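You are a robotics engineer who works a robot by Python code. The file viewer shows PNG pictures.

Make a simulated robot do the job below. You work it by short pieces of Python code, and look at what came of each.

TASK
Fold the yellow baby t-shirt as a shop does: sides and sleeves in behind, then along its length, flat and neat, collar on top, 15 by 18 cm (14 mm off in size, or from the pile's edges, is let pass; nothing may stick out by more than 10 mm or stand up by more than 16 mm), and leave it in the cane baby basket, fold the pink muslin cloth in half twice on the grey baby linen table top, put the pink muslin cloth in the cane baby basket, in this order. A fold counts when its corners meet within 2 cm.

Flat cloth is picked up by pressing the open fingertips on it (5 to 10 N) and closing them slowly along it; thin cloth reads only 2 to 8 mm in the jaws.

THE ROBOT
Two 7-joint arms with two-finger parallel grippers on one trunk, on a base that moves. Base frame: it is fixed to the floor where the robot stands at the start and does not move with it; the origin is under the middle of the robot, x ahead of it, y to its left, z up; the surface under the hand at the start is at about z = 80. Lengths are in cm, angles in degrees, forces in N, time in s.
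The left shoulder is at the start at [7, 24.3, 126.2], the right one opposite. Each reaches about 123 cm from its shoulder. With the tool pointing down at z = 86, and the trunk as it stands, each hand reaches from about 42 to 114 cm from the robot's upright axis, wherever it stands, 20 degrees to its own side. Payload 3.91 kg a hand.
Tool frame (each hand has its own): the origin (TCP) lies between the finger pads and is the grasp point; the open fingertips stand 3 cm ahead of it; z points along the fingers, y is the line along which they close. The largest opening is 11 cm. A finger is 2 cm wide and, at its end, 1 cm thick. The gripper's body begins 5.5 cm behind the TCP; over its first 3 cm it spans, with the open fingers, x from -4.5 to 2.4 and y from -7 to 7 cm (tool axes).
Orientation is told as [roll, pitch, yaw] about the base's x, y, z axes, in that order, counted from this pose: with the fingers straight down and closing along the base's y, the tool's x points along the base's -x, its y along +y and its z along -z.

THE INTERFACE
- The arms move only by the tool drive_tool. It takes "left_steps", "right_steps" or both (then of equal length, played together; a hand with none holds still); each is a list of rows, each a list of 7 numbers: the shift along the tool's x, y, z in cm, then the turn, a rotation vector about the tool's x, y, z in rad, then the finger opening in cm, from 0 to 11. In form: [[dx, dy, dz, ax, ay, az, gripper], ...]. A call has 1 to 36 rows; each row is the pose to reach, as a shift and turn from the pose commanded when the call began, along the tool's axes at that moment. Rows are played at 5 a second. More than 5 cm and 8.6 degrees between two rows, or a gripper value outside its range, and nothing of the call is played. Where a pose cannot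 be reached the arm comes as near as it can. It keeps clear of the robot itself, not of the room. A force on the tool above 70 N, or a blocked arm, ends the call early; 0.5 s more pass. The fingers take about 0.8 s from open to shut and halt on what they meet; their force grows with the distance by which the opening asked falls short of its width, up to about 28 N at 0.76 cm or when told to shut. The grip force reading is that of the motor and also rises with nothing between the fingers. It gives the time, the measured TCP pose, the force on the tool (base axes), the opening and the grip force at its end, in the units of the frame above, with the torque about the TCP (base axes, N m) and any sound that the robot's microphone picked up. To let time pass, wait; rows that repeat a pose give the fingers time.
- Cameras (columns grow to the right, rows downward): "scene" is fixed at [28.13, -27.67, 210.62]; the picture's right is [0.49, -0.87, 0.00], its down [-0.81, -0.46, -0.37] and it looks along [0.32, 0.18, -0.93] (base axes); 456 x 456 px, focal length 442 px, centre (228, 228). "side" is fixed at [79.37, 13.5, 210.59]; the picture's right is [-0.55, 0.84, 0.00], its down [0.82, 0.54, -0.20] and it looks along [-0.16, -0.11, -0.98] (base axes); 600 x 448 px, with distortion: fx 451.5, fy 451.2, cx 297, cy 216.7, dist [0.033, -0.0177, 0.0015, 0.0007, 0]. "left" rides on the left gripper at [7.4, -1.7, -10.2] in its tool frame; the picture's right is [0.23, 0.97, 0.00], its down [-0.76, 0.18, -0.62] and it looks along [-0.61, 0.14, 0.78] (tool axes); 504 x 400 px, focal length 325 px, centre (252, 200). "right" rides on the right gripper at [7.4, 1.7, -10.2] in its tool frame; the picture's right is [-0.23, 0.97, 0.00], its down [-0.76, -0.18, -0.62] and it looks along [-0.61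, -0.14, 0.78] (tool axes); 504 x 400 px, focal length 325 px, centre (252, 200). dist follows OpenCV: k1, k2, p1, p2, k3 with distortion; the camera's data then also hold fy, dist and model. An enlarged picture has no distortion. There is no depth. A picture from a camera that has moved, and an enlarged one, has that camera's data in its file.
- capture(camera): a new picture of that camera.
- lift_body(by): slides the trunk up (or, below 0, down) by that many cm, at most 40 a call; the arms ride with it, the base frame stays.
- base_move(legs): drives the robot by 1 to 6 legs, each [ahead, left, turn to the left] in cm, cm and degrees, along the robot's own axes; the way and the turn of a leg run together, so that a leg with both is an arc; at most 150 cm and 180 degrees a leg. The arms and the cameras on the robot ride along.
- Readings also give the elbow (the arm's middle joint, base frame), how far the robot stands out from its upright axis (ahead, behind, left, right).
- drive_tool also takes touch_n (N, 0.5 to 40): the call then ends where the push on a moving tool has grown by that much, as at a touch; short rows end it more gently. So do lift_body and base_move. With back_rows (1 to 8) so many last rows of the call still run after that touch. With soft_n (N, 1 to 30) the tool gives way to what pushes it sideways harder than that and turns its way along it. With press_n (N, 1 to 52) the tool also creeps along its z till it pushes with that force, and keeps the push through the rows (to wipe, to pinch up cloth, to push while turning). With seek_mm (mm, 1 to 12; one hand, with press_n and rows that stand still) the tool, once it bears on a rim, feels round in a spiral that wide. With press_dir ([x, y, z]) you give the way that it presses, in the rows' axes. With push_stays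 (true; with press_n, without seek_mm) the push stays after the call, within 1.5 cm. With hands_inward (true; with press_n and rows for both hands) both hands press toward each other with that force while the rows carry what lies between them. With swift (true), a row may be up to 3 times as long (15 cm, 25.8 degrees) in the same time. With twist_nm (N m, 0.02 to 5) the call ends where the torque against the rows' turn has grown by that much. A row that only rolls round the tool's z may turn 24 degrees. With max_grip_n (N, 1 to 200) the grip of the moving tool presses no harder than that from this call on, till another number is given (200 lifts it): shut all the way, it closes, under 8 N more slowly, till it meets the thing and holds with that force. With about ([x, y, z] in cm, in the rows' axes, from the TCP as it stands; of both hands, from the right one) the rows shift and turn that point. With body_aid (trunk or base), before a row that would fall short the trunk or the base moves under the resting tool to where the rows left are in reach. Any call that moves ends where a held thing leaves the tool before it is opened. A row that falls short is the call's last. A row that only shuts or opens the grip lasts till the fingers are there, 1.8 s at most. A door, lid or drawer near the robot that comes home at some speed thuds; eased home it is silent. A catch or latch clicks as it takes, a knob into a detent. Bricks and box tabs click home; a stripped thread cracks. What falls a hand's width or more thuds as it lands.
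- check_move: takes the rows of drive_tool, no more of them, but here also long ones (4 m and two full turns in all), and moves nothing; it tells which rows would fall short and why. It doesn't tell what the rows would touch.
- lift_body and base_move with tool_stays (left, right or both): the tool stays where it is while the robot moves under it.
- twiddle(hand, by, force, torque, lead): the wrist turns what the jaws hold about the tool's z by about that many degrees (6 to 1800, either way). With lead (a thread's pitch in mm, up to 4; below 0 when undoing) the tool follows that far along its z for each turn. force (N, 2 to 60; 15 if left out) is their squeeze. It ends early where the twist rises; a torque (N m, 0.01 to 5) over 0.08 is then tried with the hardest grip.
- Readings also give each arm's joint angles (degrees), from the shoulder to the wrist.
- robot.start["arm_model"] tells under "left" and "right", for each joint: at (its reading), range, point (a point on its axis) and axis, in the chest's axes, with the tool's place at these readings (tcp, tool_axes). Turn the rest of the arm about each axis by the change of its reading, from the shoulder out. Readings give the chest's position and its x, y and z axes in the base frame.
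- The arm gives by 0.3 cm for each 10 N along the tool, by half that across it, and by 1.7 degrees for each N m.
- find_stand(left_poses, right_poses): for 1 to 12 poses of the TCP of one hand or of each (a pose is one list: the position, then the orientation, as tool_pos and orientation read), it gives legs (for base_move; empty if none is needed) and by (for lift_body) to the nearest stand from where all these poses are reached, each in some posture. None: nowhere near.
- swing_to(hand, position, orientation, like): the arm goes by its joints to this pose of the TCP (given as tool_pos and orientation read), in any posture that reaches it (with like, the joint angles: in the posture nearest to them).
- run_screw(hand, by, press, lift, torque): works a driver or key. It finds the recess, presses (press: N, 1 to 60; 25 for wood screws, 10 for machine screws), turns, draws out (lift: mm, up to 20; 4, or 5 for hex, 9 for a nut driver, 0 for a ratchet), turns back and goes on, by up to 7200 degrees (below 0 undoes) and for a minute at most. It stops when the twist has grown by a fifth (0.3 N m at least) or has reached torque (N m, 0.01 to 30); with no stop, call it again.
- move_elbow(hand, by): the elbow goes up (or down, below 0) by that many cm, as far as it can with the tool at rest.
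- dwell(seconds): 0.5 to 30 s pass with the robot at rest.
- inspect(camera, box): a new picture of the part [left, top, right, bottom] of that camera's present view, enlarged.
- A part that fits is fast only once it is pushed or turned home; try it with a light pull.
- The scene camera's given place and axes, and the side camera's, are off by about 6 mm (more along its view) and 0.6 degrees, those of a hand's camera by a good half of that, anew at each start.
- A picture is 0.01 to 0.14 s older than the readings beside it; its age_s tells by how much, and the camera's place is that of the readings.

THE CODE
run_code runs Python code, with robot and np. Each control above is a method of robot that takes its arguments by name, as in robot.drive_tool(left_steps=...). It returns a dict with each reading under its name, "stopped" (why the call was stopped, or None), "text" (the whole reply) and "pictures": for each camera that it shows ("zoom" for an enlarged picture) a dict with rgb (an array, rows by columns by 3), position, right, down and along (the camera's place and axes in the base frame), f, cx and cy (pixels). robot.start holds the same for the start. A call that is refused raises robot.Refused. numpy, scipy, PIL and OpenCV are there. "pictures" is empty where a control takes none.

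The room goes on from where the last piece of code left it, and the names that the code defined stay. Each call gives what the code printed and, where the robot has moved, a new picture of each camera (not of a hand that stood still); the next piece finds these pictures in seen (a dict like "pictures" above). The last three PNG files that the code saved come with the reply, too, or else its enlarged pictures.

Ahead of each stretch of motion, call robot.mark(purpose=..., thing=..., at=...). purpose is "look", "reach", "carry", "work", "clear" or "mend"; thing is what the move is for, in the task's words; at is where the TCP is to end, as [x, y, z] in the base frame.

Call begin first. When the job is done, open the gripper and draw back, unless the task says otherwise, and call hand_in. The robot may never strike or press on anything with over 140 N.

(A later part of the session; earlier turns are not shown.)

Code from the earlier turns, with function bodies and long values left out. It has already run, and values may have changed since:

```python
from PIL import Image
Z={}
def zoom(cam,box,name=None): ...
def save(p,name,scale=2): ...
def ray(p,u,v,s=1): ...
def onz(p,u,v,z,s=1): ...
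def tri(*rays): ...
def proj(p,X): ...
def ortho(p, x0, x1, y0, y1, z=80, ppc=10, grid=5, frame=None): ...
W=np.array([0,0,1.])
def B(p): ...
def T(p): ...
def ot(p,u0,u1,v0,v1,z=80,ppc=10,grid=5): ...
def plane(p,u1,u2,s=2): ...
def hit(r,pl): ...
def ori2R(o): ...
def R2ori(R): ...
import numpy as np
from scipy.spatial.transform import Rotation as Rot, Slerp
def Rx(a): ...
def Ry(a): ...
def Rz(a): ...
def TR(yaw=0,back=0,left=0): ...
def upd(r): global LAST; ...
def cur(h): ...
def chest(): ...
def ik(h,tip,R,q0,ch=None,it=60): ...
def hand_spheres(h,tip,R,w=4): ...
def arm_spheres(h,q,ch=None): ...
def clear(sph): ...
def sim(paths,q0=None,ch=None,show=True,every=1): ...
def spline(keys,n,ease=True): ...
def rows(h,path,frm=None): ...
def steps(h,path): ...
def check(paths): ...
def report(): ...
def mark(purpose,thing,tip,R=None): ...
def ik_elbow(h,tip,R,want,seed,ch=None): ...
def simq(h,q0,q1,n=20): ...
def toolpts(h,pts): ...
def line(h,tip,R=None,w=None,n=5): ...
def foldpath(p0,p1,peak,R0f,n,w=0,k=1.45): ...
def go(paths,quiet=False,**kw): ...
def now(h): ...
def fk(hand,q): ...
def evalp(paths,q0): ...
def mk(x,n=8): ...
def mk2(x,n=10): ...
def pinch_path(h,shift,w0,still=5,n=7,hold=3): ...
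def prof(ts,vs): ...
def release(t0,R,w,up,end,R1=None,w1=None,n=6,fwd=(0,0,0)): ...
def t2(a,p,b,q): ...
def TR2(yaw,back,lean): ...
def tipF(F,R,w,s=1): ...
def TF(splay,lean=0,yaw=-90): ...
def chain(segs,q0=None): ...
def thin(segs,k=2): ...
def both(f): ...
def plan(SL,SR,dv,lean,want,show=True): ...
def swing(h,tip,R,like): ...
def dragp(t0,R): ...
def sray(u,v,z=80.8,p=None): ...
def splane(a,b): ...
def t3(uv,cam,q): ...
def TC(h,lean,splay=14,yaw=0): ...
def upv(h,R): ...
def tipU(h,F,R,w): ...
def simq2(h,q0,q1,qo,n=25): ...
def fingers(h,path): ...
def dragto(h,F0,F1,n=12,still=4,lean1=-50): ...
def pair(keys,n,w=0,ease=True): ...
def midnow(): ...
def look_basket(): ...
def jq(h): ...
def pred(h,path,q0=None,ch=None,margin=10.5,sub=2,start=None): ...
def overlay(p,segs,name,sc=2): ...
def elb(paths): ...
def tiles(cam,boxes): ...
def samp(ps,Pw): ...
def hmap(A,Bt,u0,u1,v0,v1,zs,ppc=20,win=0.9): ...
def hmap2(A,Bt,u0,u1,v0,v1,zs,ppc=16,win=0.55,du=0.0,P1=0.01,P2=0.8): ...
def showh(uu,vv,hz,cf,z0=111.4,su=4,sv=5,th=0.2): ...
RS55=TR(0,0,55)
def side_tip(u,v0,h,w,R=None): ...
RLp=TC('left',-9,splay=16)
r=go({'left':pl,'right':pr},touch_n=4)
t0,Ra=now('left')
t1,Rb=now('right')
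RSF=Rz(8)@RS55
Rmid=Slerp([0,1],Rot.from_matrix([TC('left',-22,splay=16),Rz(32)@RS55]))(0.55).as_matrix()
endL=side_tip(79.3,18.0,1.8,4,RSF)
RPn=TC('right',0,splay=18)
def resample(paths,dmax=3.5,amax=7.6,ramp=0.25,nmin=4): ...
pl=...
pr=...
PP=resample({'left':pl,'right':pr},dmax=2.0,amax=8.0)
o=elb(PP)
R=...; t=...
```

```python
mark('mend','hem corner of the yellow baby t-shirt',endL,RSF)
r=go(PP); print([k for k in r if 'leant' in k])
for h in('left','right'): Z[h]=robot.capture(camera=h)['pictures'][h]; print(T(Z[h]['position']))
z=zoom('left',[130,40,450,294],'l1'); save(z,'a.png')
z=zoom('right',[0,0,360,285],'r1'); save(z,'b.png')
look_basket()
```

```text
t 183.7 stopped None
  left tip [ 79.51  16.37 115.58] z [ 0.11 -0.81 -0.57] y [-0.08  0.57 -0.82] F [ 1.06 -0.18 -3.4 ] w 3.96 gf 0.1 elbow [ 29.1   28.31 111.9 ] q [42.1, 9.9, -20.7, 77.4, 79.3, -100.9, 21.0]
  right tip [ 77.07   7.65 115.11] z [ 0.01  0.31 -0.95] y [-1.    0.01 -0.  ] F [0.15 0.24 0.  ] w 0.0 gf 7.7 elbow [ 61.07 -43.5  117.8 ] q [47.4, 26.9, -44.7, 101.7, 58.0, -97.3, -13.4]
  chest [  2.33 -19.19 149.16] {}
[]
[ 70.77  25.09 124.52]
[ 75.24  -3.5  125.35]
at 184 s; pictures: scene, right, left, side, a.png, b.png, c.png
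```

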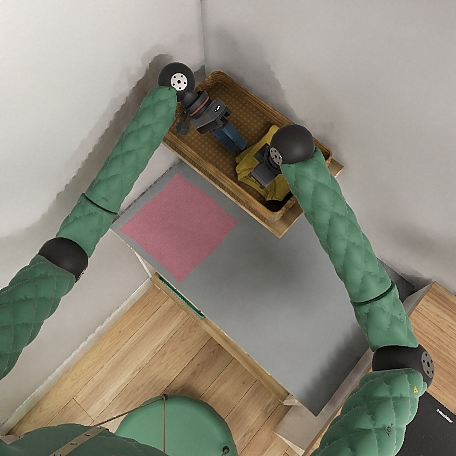

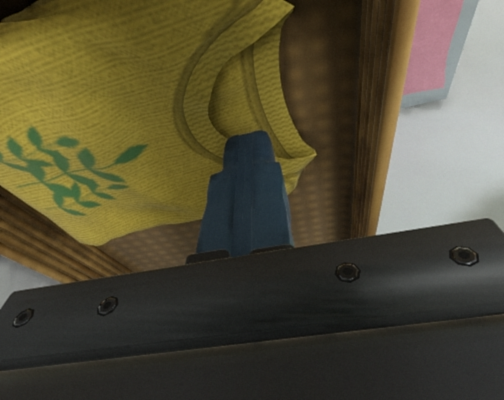

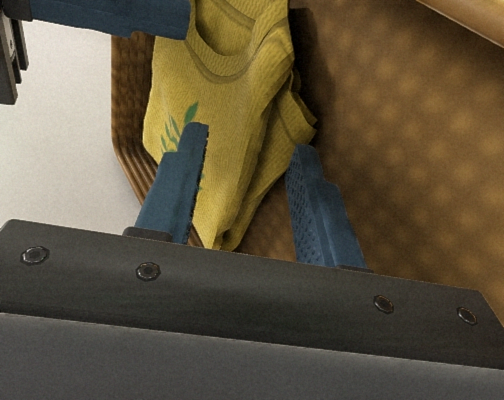

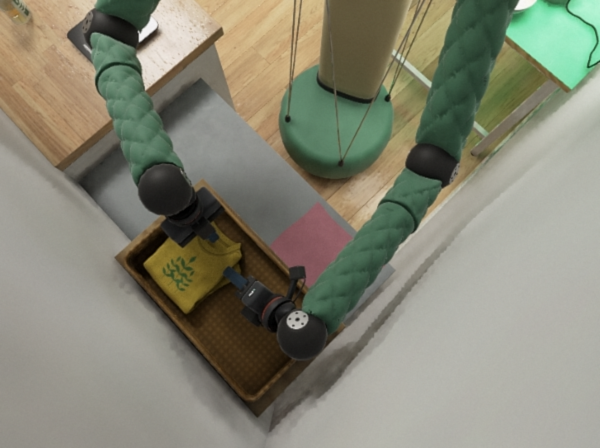

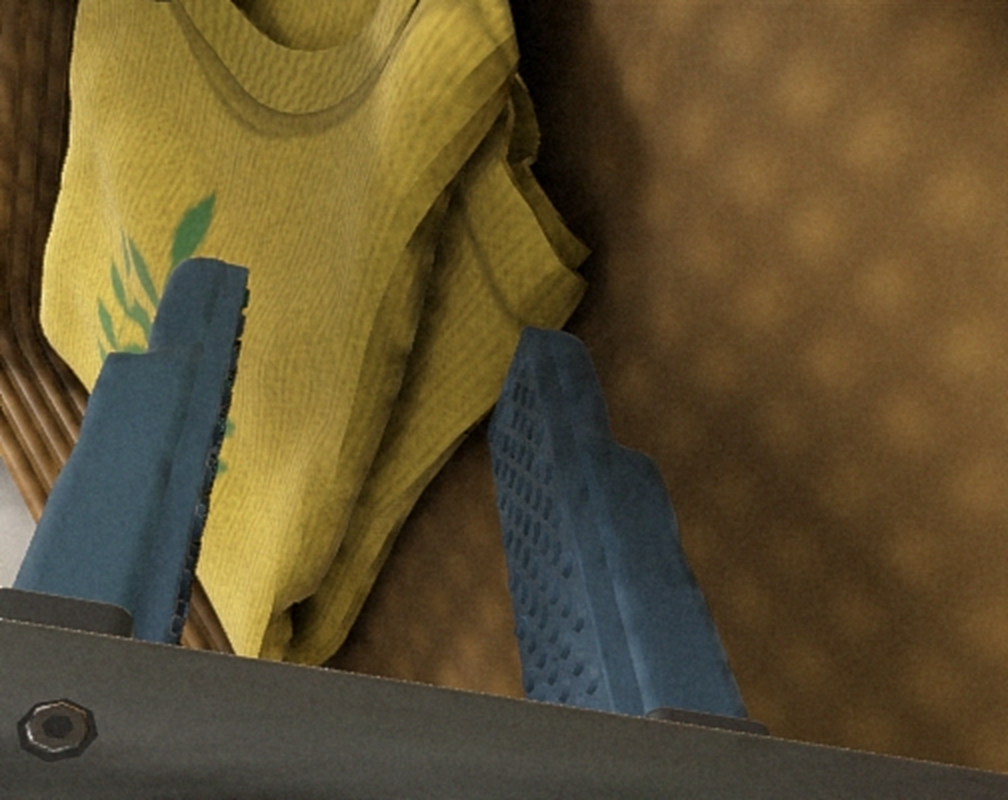

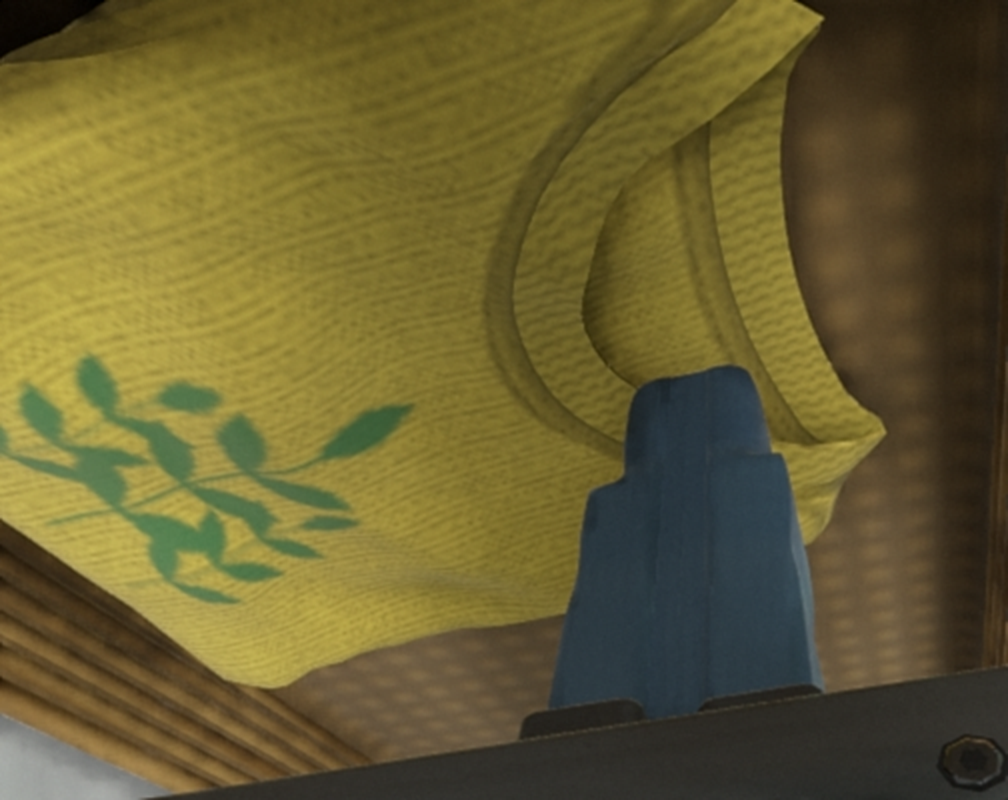

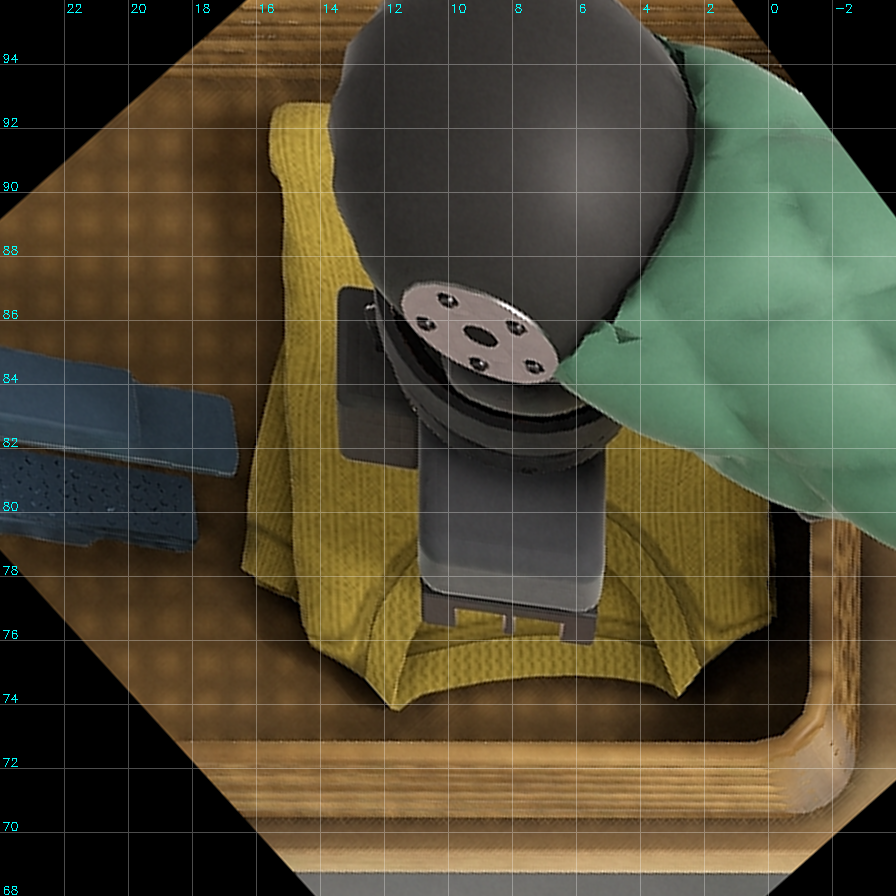

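```python
z=zoom('left',[240,40,366,160],'l2'); save(z,'a.png'); print(z['rgb'].shape)
z=zoom('scene',[228,145,262,179],'s3'); save(z,'b.png')
Image.fromarray(ot(Z['l1'],74,88,10,20,ppc=60,z=112.1,grid=1)).save('c.png')
```

```text
(400, 504, 3)
at 184 s; pictures: a.png, b.png, c.png
```

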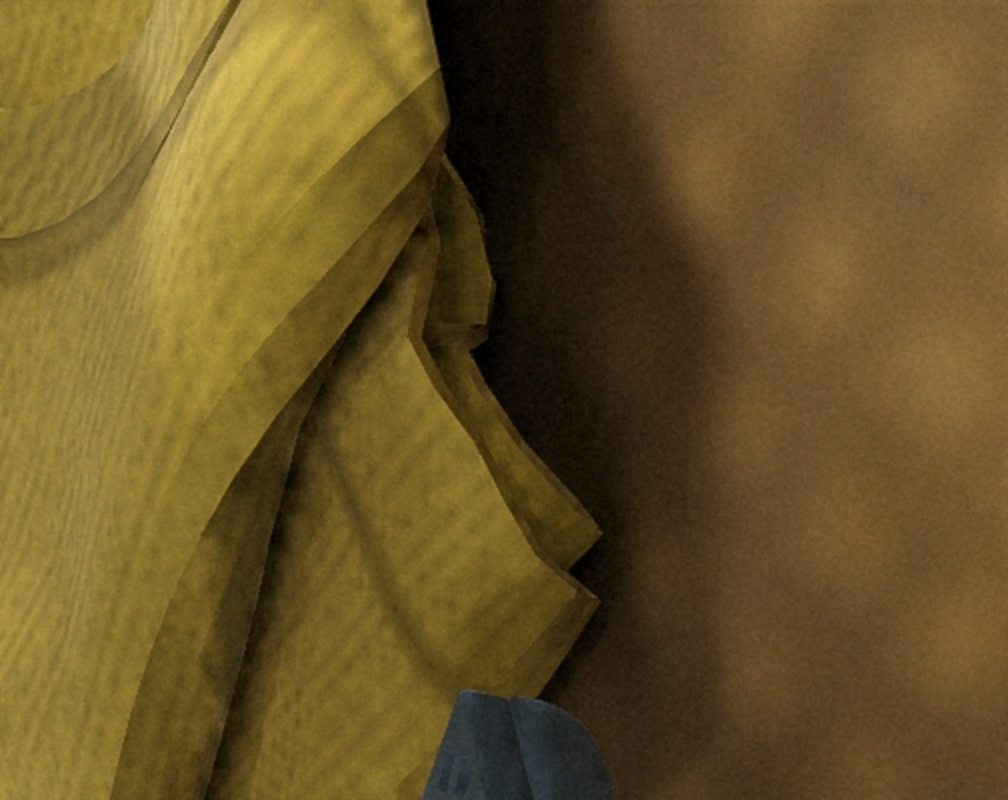

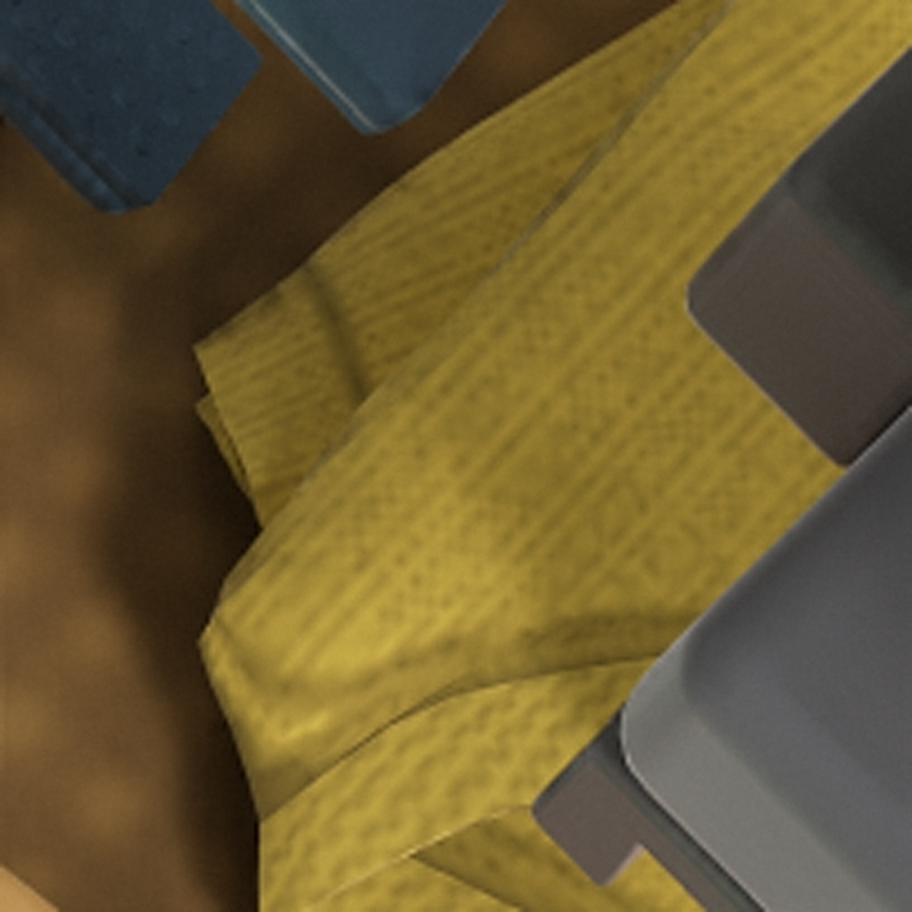

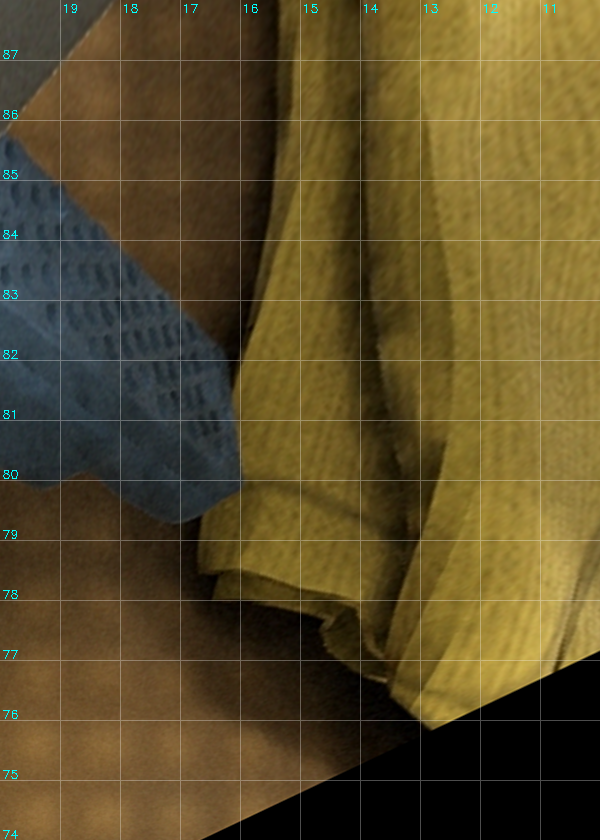

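```python
for n,a,b in[('corner',(598,600),(195,347)),('corner2',(602,532),(197,407)),('mid hem',(535,553),(217,395)),('shoulder',(448,125),(200,645))]:
    X,e=t2('l2',a,'s3',b); print(n,X.round(2),np.round(e,2))
for n,a in[('corner',(598,600)),('mid',(535,553)),('mid2',(478,440)),('peak',(412,338)),('finger outer',(570,710)),('finger pad',(465,690))]:
    print(n,[T(onz(ray(Z['l2'],*a,2),z)).round(1) for z in(111.8,112.4,113.0,113.9)])
t,R=cur('left'); print('lower finger pad edge',t+R[:,1]*2+R[:,0],'outer',t+R[:,1]*3+R[:,0])
```

```text
corner [ 78.44  16.55 111.83] [0.13 0.13]
corner2 [ 78.08  16.17 111.65] [0.16 0.16]
mid hem [ 78.24  16.   112.05] [0.26 0.26]
shoulder [ 75.88  14.09 112.64] [0.29 0.29]
Traceback (most recent call last):
  File "code105", line 5, in <module>
    print(n,[T(onz(ray(Z['l2'],*a,2),z)).round(1) for z in(111.8,112.4,113.0,113.9)])
               ~~~^^^^^^^^^^^^^^^^^^^^^
TypeError: onz() missing 2 required positional arguments: 'v' and 'z'
at 184 s; pictures: none, as the robot has not moved
```

```python
t0,Ra=now('left'); t1,Rb=now('right')
st=lambda v,h,u=79.4: side_tip(u,v,h,4,RSF)
pl=spline([(0,t0,RSF,4),(0.25,st(16.5,1.0),RSF,4),(0.42,st(15.85,0.54),RSF,4),(0.7,st(14.4,0.52),RSF,4),(1,st(12.9,0.52),RSF,4)],13)
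pr=spline([(0,t1,RPn,0),(1,(77.0,7.7,111.98),RPn,0)],5); pr+=[pr[-1]]*8
PP={'left':pl,'right':pr}; o=elb(PP); sim(PP)
print([round(float((p[0]+RSF[:,1]*3)[2]-111.43),2) for p in pl])
if max(x[1][1] for x in o)<31:
    mark('mend','hem corner of the yellow baby t-shirt',pl[-1][0],RSF)
    r=go(PP,touch_n=8); print([k for k in r if 'leant' in k])
    z=zoom('left',[160,20,412,220],'l1'); save(z,'a.png')
    look_basket()
```

```text
left elbow v range 26.0 28.3 z min 110.5 end [ 30.   26.  110.5] q [ 41.   7. -23.  78.  77. -98.  23.] q6 min -101.0 err 0.0
right elbow v range -43.5 -43.1 z min 116.4 end [ 60.7 -43.5 116.4] q [ 46.  27. -45.  99.  57. -95. -15.] q6 min -97.0 err 0.0
{'left arm rimF': (3.7, 10), 'left arm rimL': (5.3, 4), 'left arm wallL': (4.5, 0), 'left hand shelf': (4.1, 5), 'left hand rimF': (4.0, 4), 'left hand wallL': (3.9, 0), 'right hand rimF': (3.9, 4), 'right hand rimR': (4.5, 4)}
 elbows {'left': array([ 29.98,  26.05, 110.49]), 'right': array([ 60.72, -43.48, 116.4 ])} 
 q {'left': array([ 41.,   7., -23.,  78.,  77., -98.,  23.]), 'right': array([ 46.,  27., -45.,  99.,  57., -95., -15.])}
[1.64, 1.44, 1.21, 0.96, 0.65, 0.54, 0.53, 0.52, 0.52, 0.52, 0.52, 0.52, 0.52]
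t 187.1 stopped None
  left tip [ 79.6   11.27 114.33] z [ 0.11 -0.81 -0.58] y [-0.08  0.57 -0.82] F [0.55 0.74 1.6 ] w 3.96 gf 0.1 elbow [ 29.01  25.93 110.5 ] q [40.4, 7.7, -22.6, 79.5, 77.3, -98.6, 22.8]
  right tip [ 77.11   7.76 112.08] z [ 0.01  0.31 -0.95] y [-1.    0.   -0.01] F [-0.12 -0.85  5.1 ] w 0.0 gf 8.4 elbow [ 60.23 -43.89 116.7 ] q [45.9, 26.9, -45.6, 100.5, 56.5, -94.9, -14.5]
  chest [  2.26 -19.27 149.16] {}
[]
at 187 s; pictures: scene, right, left, side, a.png, c.png
```

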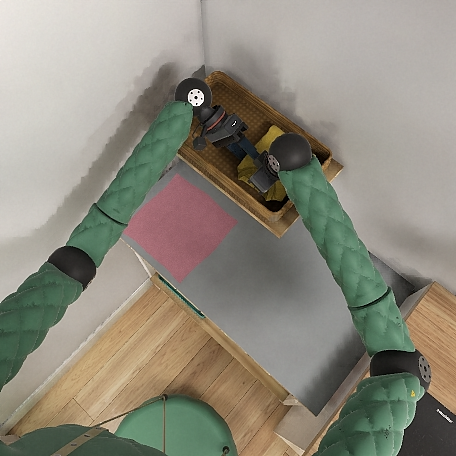

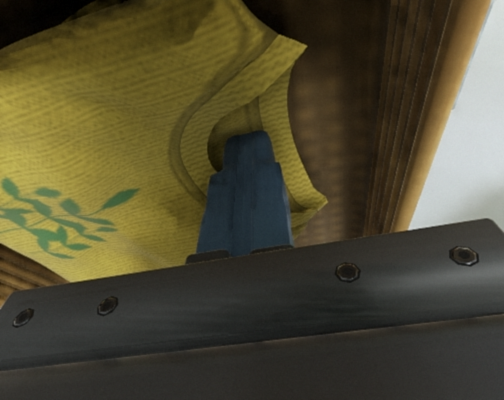

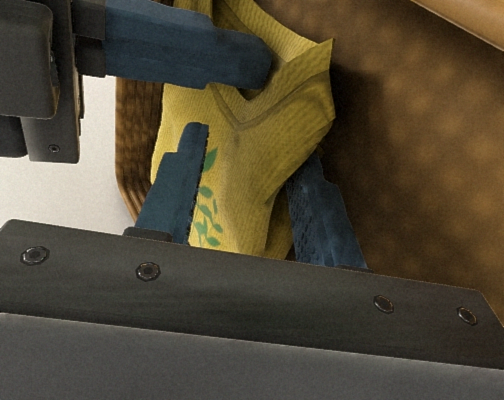

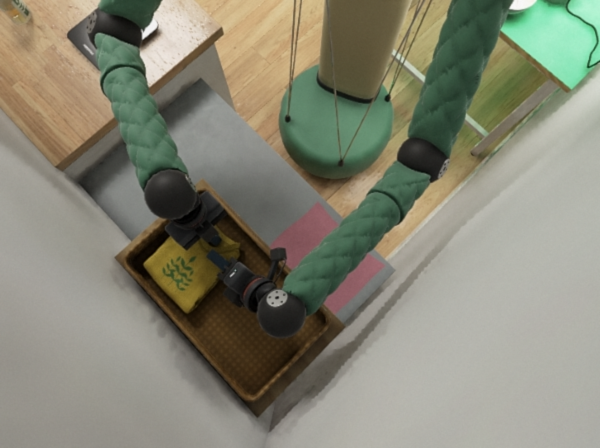

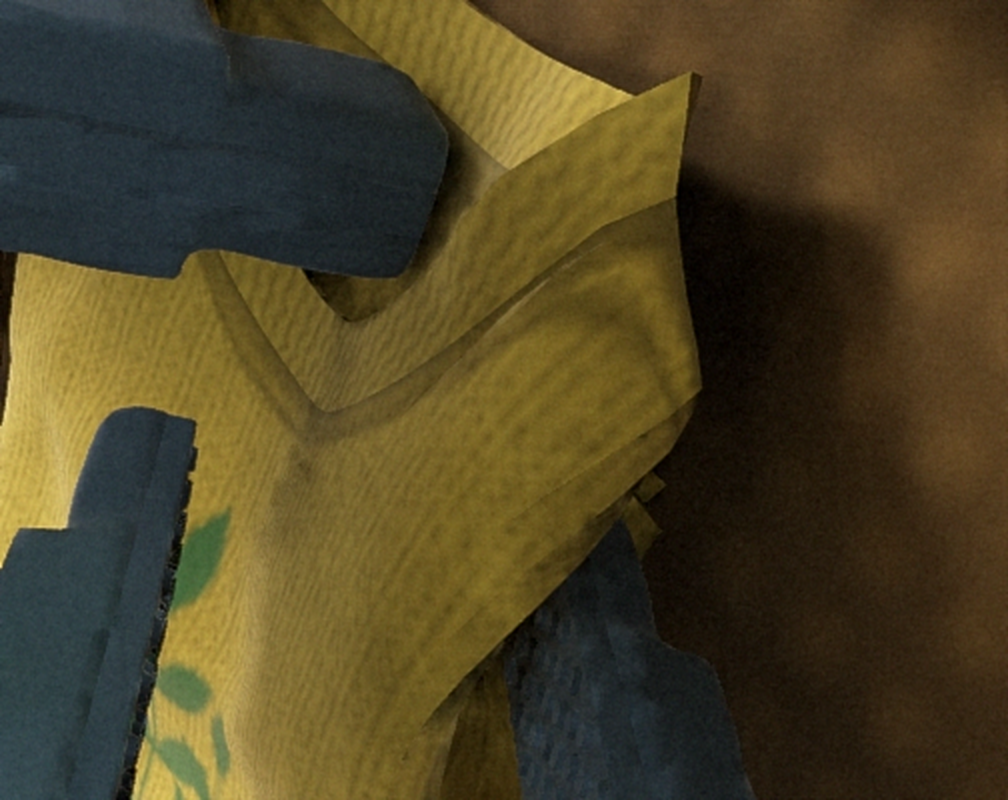

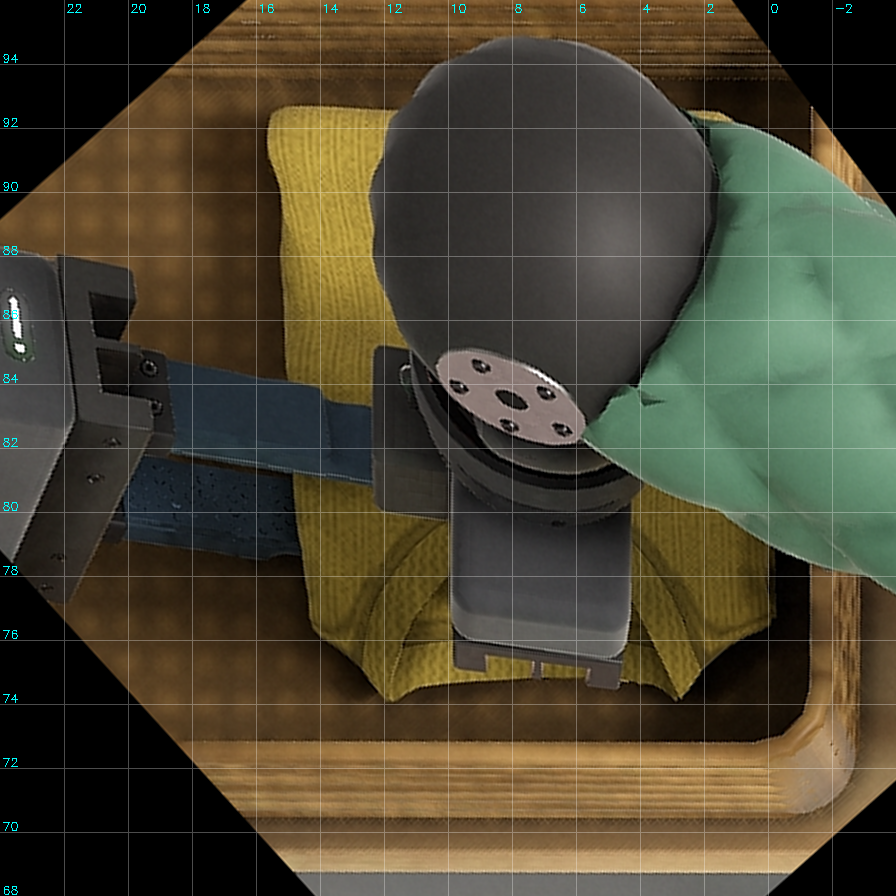

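```python
z=zoom('left',[285,100,360,190],'l2'); 
a=np.clip((z['rgb']/255.)**0.6*255,0,255).astype(np.uint8); save(a,'a.png')
Image.fromarray(np.clip((ot(Z['l1'],73,86,9,19,ppc=60,z=111.8,grid=1)/255.)**0.7*255,0,255).astype(np.uint8)).save('b.png')
z=zoom('side',[190,215,270,315],'d1'); save(z,'c.png')
```

```text
at 187 s; pictures: a.png, b.png, c.png
```

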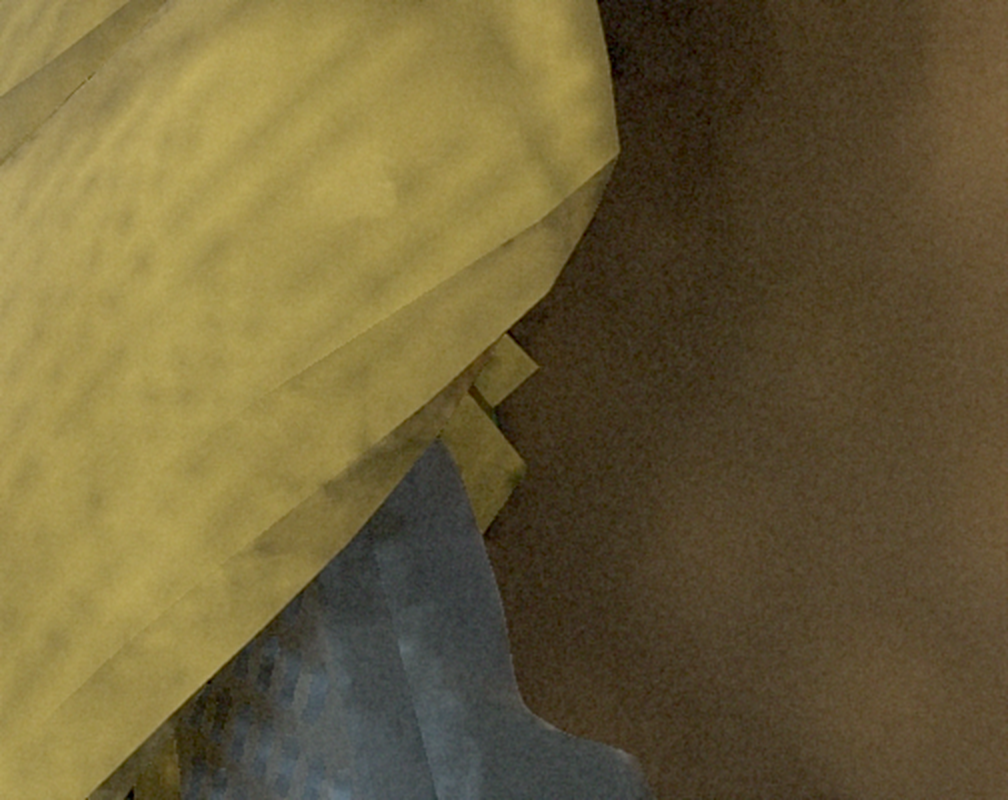

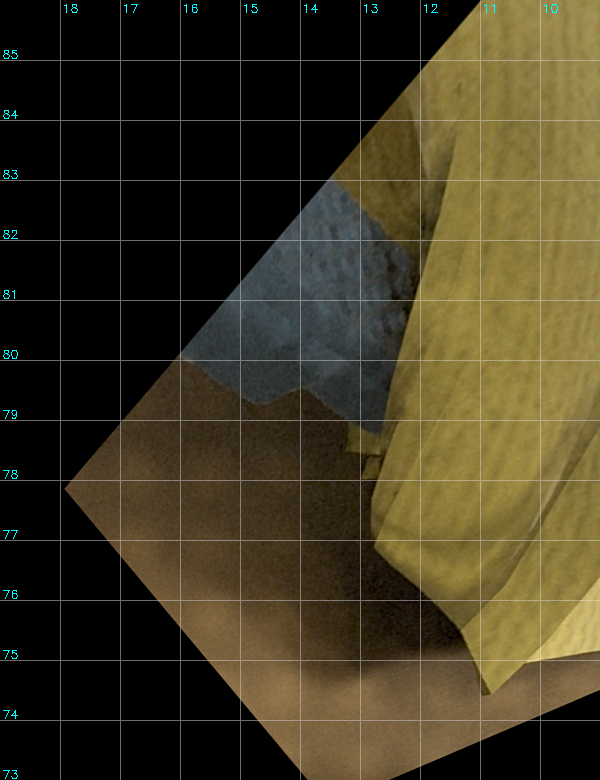

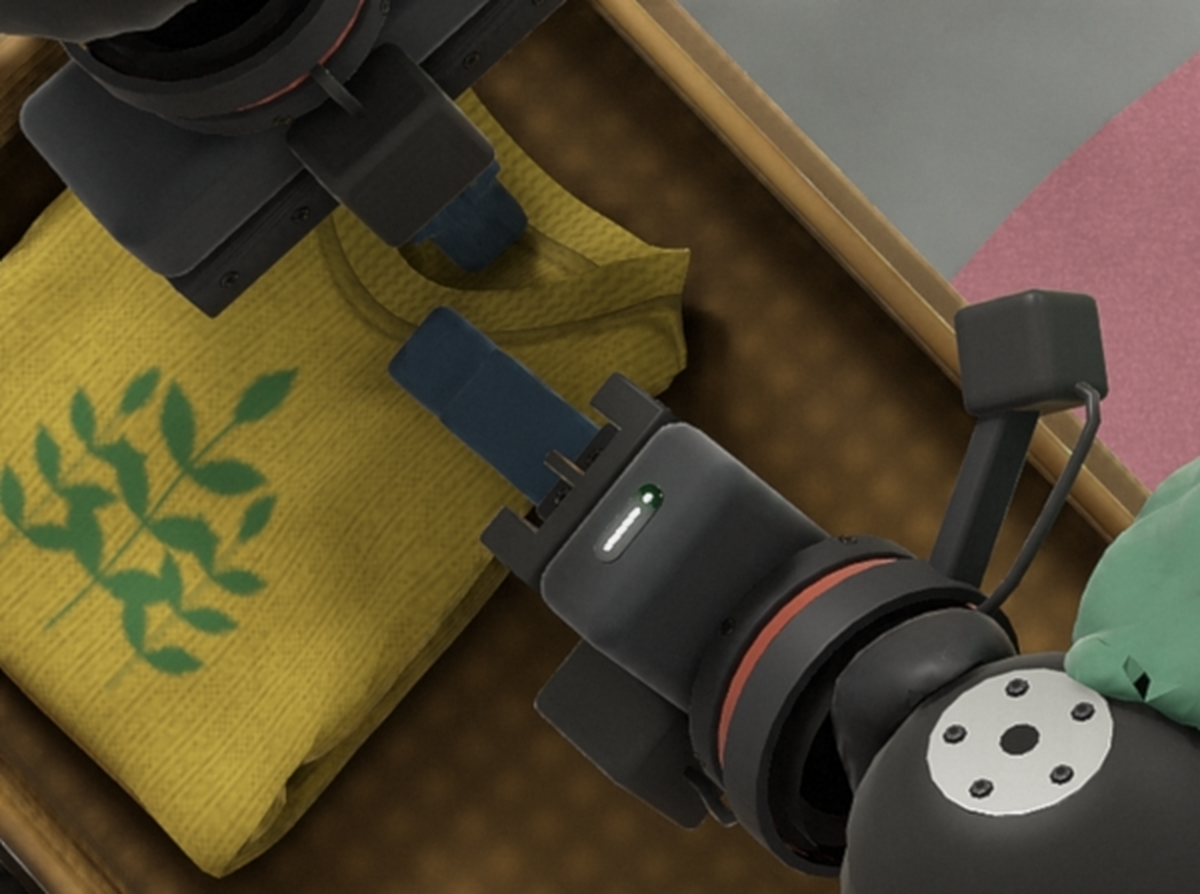

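```python
for h in('left','right'): Z[h]=robot.capture(camera=h)['pictures'][h]
z=zoom('right',[0,130,200,290],'r2'); save(z,'a.png')
z=zoom('left',[150,110,290,260],'l3'); save(z,'b.png')
```

```text
at 187 s; pictures: a.png, b.png
```

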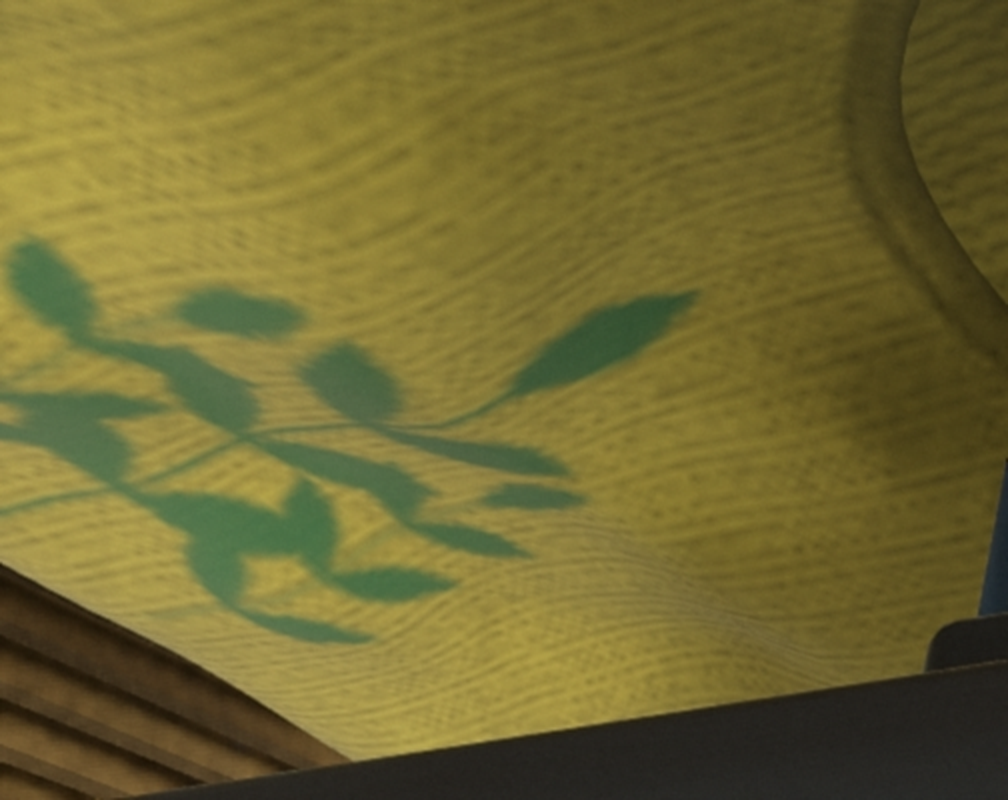

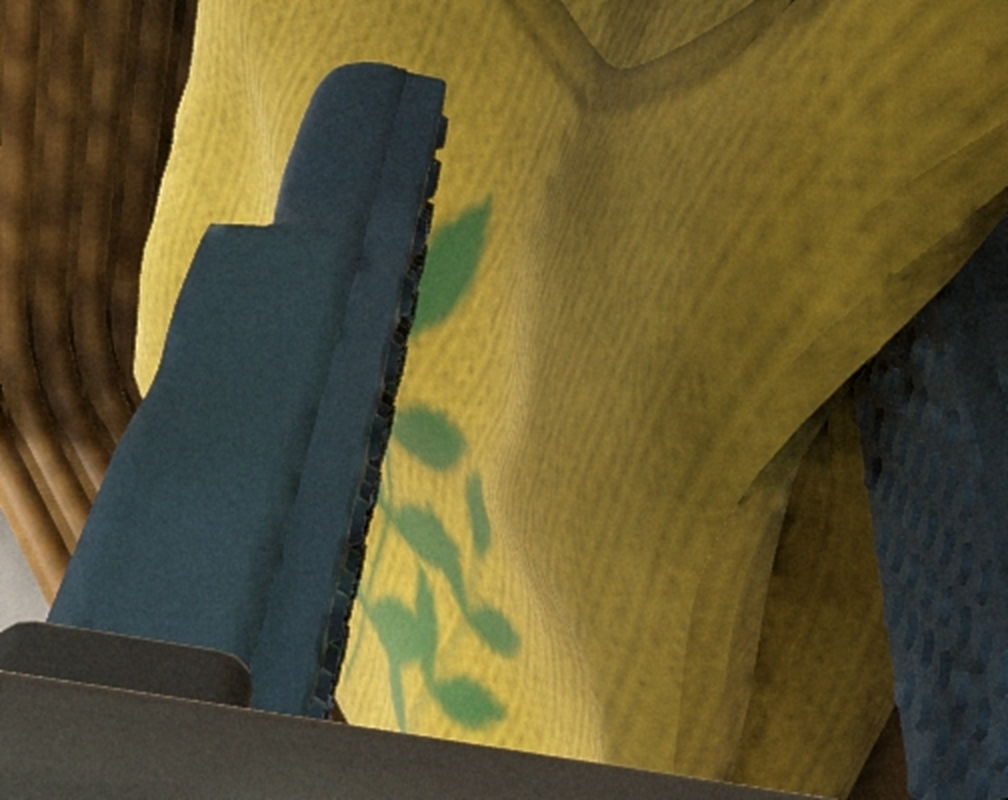

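```python
for n,a,b in[('leaf tip',(491,197),(698,292)),('small leaf L',(478,513),(533,496)),('leaf2',(432,438),(500,460)),('leaf3',(493,632),(475,541)),('leaf4',(468,703),(395,584))]:
    X,e=t2('l3',a,'r2',b); print(n,X.round(2),np.round(e,2))
# side zoom with the right camera for the right-hand leaves
for n,a,b in[('leaf tip',(297,366),(698,292)),('small leaf L',(258,518),(533,496)),('small leaf R',(140,392),(240,313))]:
    X,e=t2('d1',a,'r2',b); print('side',n,X.round(2),np.round(e,2))
```

```text
leaf tip [ 82.52   7.45 113.23] [0.07 0.07]
small leaf L [ 85.46   9.54 113.77] [0.08 0.08]
leaf2 [ 85.14   8.55 113.94] [0.08 0.08]
leaf3 [ 86.73  10.38 113.68] [0.09 0.09]
leaf4 [ 87.8   10.6  113.89] [0.07 0.07]
side leaf tip [ 82.58   7.37 113.22] [0.13 0.13]
side small leaf L [ 85.62   9.56 113.67] [0.15 0.15]
side small leaf R [ 85.59   5.47 114.07] [0.17 0.17]
at 187 s; pictures: none, as the robot has not moved
```

```python
t1,Rb=now('right'); RQ=TC('right',-16,splay=30)
pr=spline([(0,t1,Rb,0),(0.4,(77.0,7.7,114.3),TC('right',-9,splay=25),0),(0.7,(77.3,9.2,114.8),RQ,0),(1,(77.6,9.9,114.0),RQ,0)],7)
pr2=[(np.array([77.6,9.9,114.0])+(np.array([77.8,10.3,112.3])-np.array([77.6,9.9,114.0]))*s,RQ,0) for s in(0.25,0.5,0.75,1)]
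elb({'right':pr+pr2}); sim({'right':pr+pr2}); check({'right':pr+pr2})
mark('mend','hem corner of the yellow baby t-shirt',pr2[-1][0],RQ)
r=go({'right':pr+pr2},touch_n=7); print([k for k in r if 'leant' in k])
z=zoom('left',[160,20,412,220],'l1'); save(z,'a.png')
```

```text
right elbow v range -46.8 -44.1 z min 114.3 end [ 58.6 -45.9 114.3] q [ 42.  28. -46. 105.  44. -79. -19.] q6 min -93.0 err 0.0
{'right hand rimF': (1.6, 10), 'right hand rimR': (1.4, 10), 'arms': (5.9, 10)}
 elbows {'left': array([ 29.54,  26.18, 110.32]), 'right': array([ 58.61, -45.94, 114.31])} 
 q {'left': array([ 40.,   8., -23.,  80.,  77., -99.,  23.]), 'right': array([ 42.,  28., -46., 105.,  44., -79., -19.])}
{'right': (np.float64(0.9), np.float64(6.5))} every row is in reach
t 190.2 stopped None
  left tip [ 79.59  11.24 114.4 ] z [ 0.11 -0.81 -0.57] y [-0.08  0.57 -0.82] F [0.03 0.31 0.5 ] w 3.96 gf 0.1 elbow [ 29.11  25.96 110.5 ] q [40.4, 7.7, -22.6, 79.4, 77.3, -98.7, 22.8]
  right tip [ 77.9   10.3  112.41] z [ 0.24  0.5  -0.83] y [-0.96  0.01 -0.27] F [ 0.54 -0.6   5.1 ] w 0.0 gf 7.8 elbow [ 58.2  -46.28 114.6 ] q [41.7, 28.5, -45.8, 106.1, 44.3, -79.3, -17.6]
  chest [  2.22 -19.29 149.18] {}
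[]
at 190 s; pictures: scene, right, side, a.png
```

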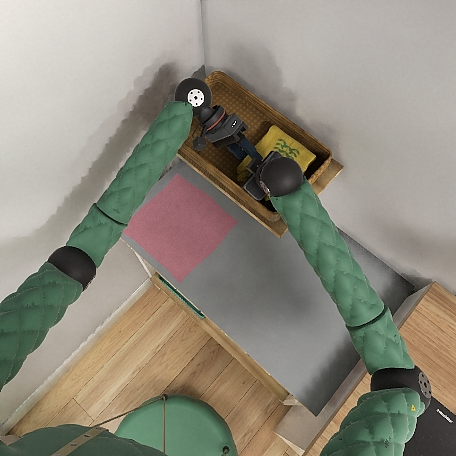

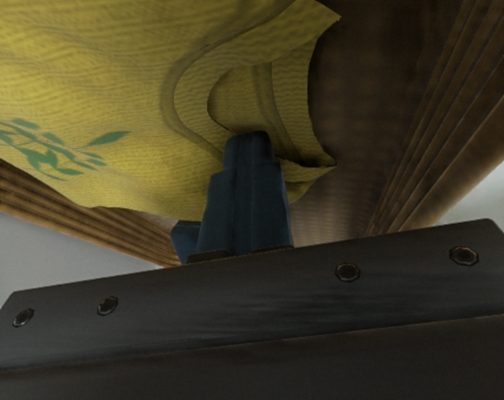

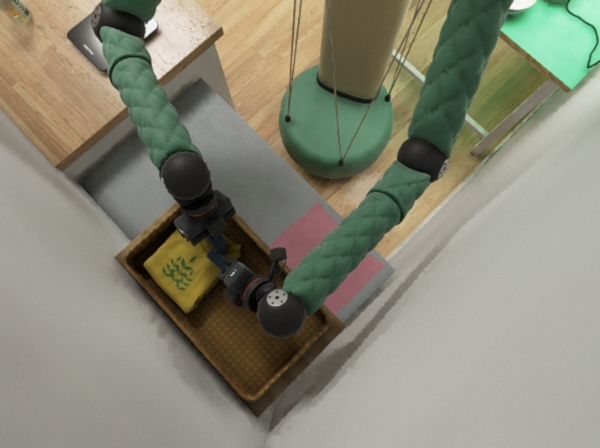

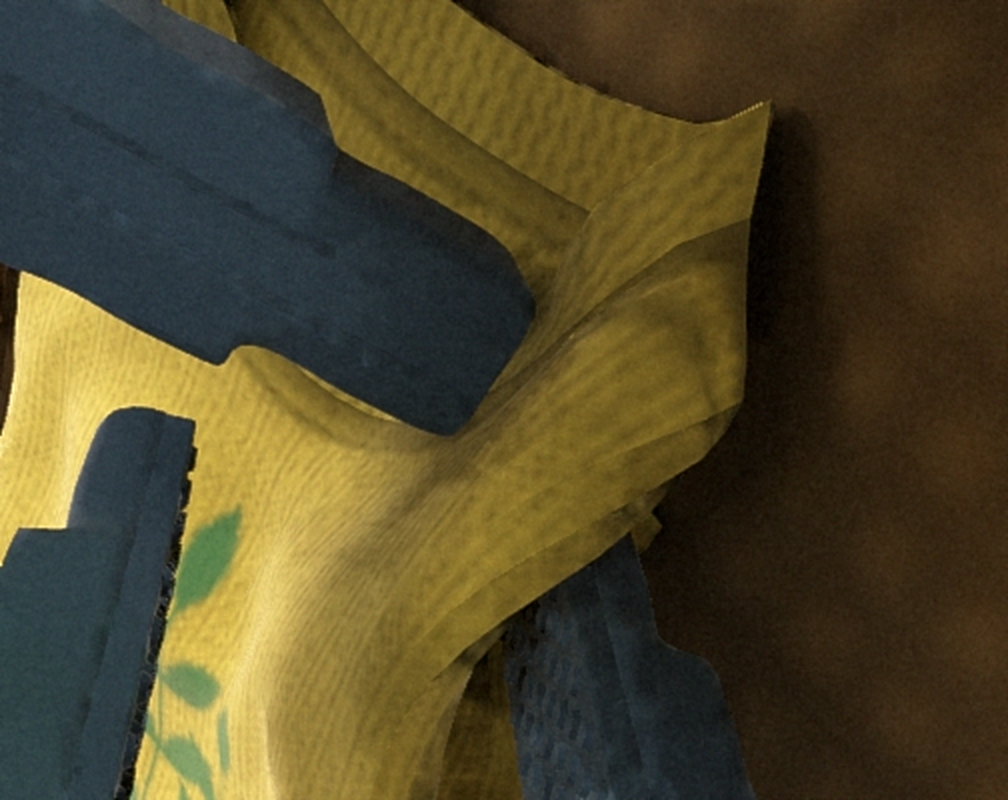

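```python
t0,Ra=now('left'); t1,Rb=now('right')
pl=spline([(0,t0,RSF,4),(0.25,st(13.0,1.15),RSF,4),(0.65,st(16.0,1.9),RSF,4),(1,st(18.3,3.0),RSF,4)],9); pl+=[pl[-1]]*3
pr=[(t1,RQ,0)]*6+spline([(0,t1,RQ,0),(0.5,t1-RQ[:,2]*1.5+W*1.5,RQ,0),(1,(75.8,5.5,118.5),TC('right',-16,splay=22),0)],6)
PP={'left':pl,'right':pr}; o=elb(PP); sim(PP)
if max(x[1][1] for x in o)<31:
    mark('clear','yellow baby t-shirt',pl[-1][0],RSF)
    r=go(PP); print([k for k in r if 'leant' in k])
    for h in('left','right'): Z[h]=robot.capture(camera=h)['pictures'][h]
    z=zoom('left',[110,0,430,254],'l1'); save(z,'a.png')
    z=zoom('right',[0,0,360,285],'r1'); save(z,'b.png')
    look_basket()
```

```text
left elbow v range 26.0 28.7 z min 110.7 end [ 30.4  28.7 112.5] q [  43.   10.  -21.   76.   79. -101.   21.] q6 min -101.0 err 0.0
right elbow v range -47.6 -45.9 z min 114.4 end [ 61.  -47.6 117.8] q [ 46.  31. -46. 112.  47. -92. -14.] q6 min -92.0 err 0.0
{'left arm rimF': (3.9, 0), 'left arm wallL': (3.9, 8), 'left hand shelf': (4.3, 0), 'left hand rimF': (4.0, 0), 'left hand wallL': (3.3, 8), 'right hand rimF': (1.6, 0), 'right hand rimR': (1.4, 0), 'arms': (5.8, 0)}
 elbows {'left': array([ 30.38,  28.67, 112.53]), 'right': array([ 60.97, -47.55, 117.75])} 
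 q {'left': array([  43.,   10.,  -21.,   76.,   79., -101.,   21.]), 'right': array([ 46.,  31., -46., 112.,  47., -92., -14.])}
t 193.1 stopped None
  left tip [ 79.61  16.65 116.78] z [ 0.11 -0.81 -0.57] y [-0.08  0.57 -0.82] F [ 0.02 -0.1  -0.1 ] w 3.96 gf 0.1 elbow [ 29.45  28.59 112.4 ] q [42.9, 10.0, -20.6, 77.5, 79.7, -101.4, 21.6]
  right tip [ 75.91   5.53 118.43] z [ 0.25  0.37 -0.89] y [-0.96  0.01 -0.27] F [-0.02  0.1   0.  ] w 0.0 gf 8.5 elbow [ 60.48 -47.83 117.9 ] q [45.8, 31.4, -45.7, 112.8, 46.7, -92.4, -12.8]
  chest [  2.28 -19.25 149.16] {}
[]
at 193 s; pictures: scene, right, left, side, a.png, b.png, c.png
```

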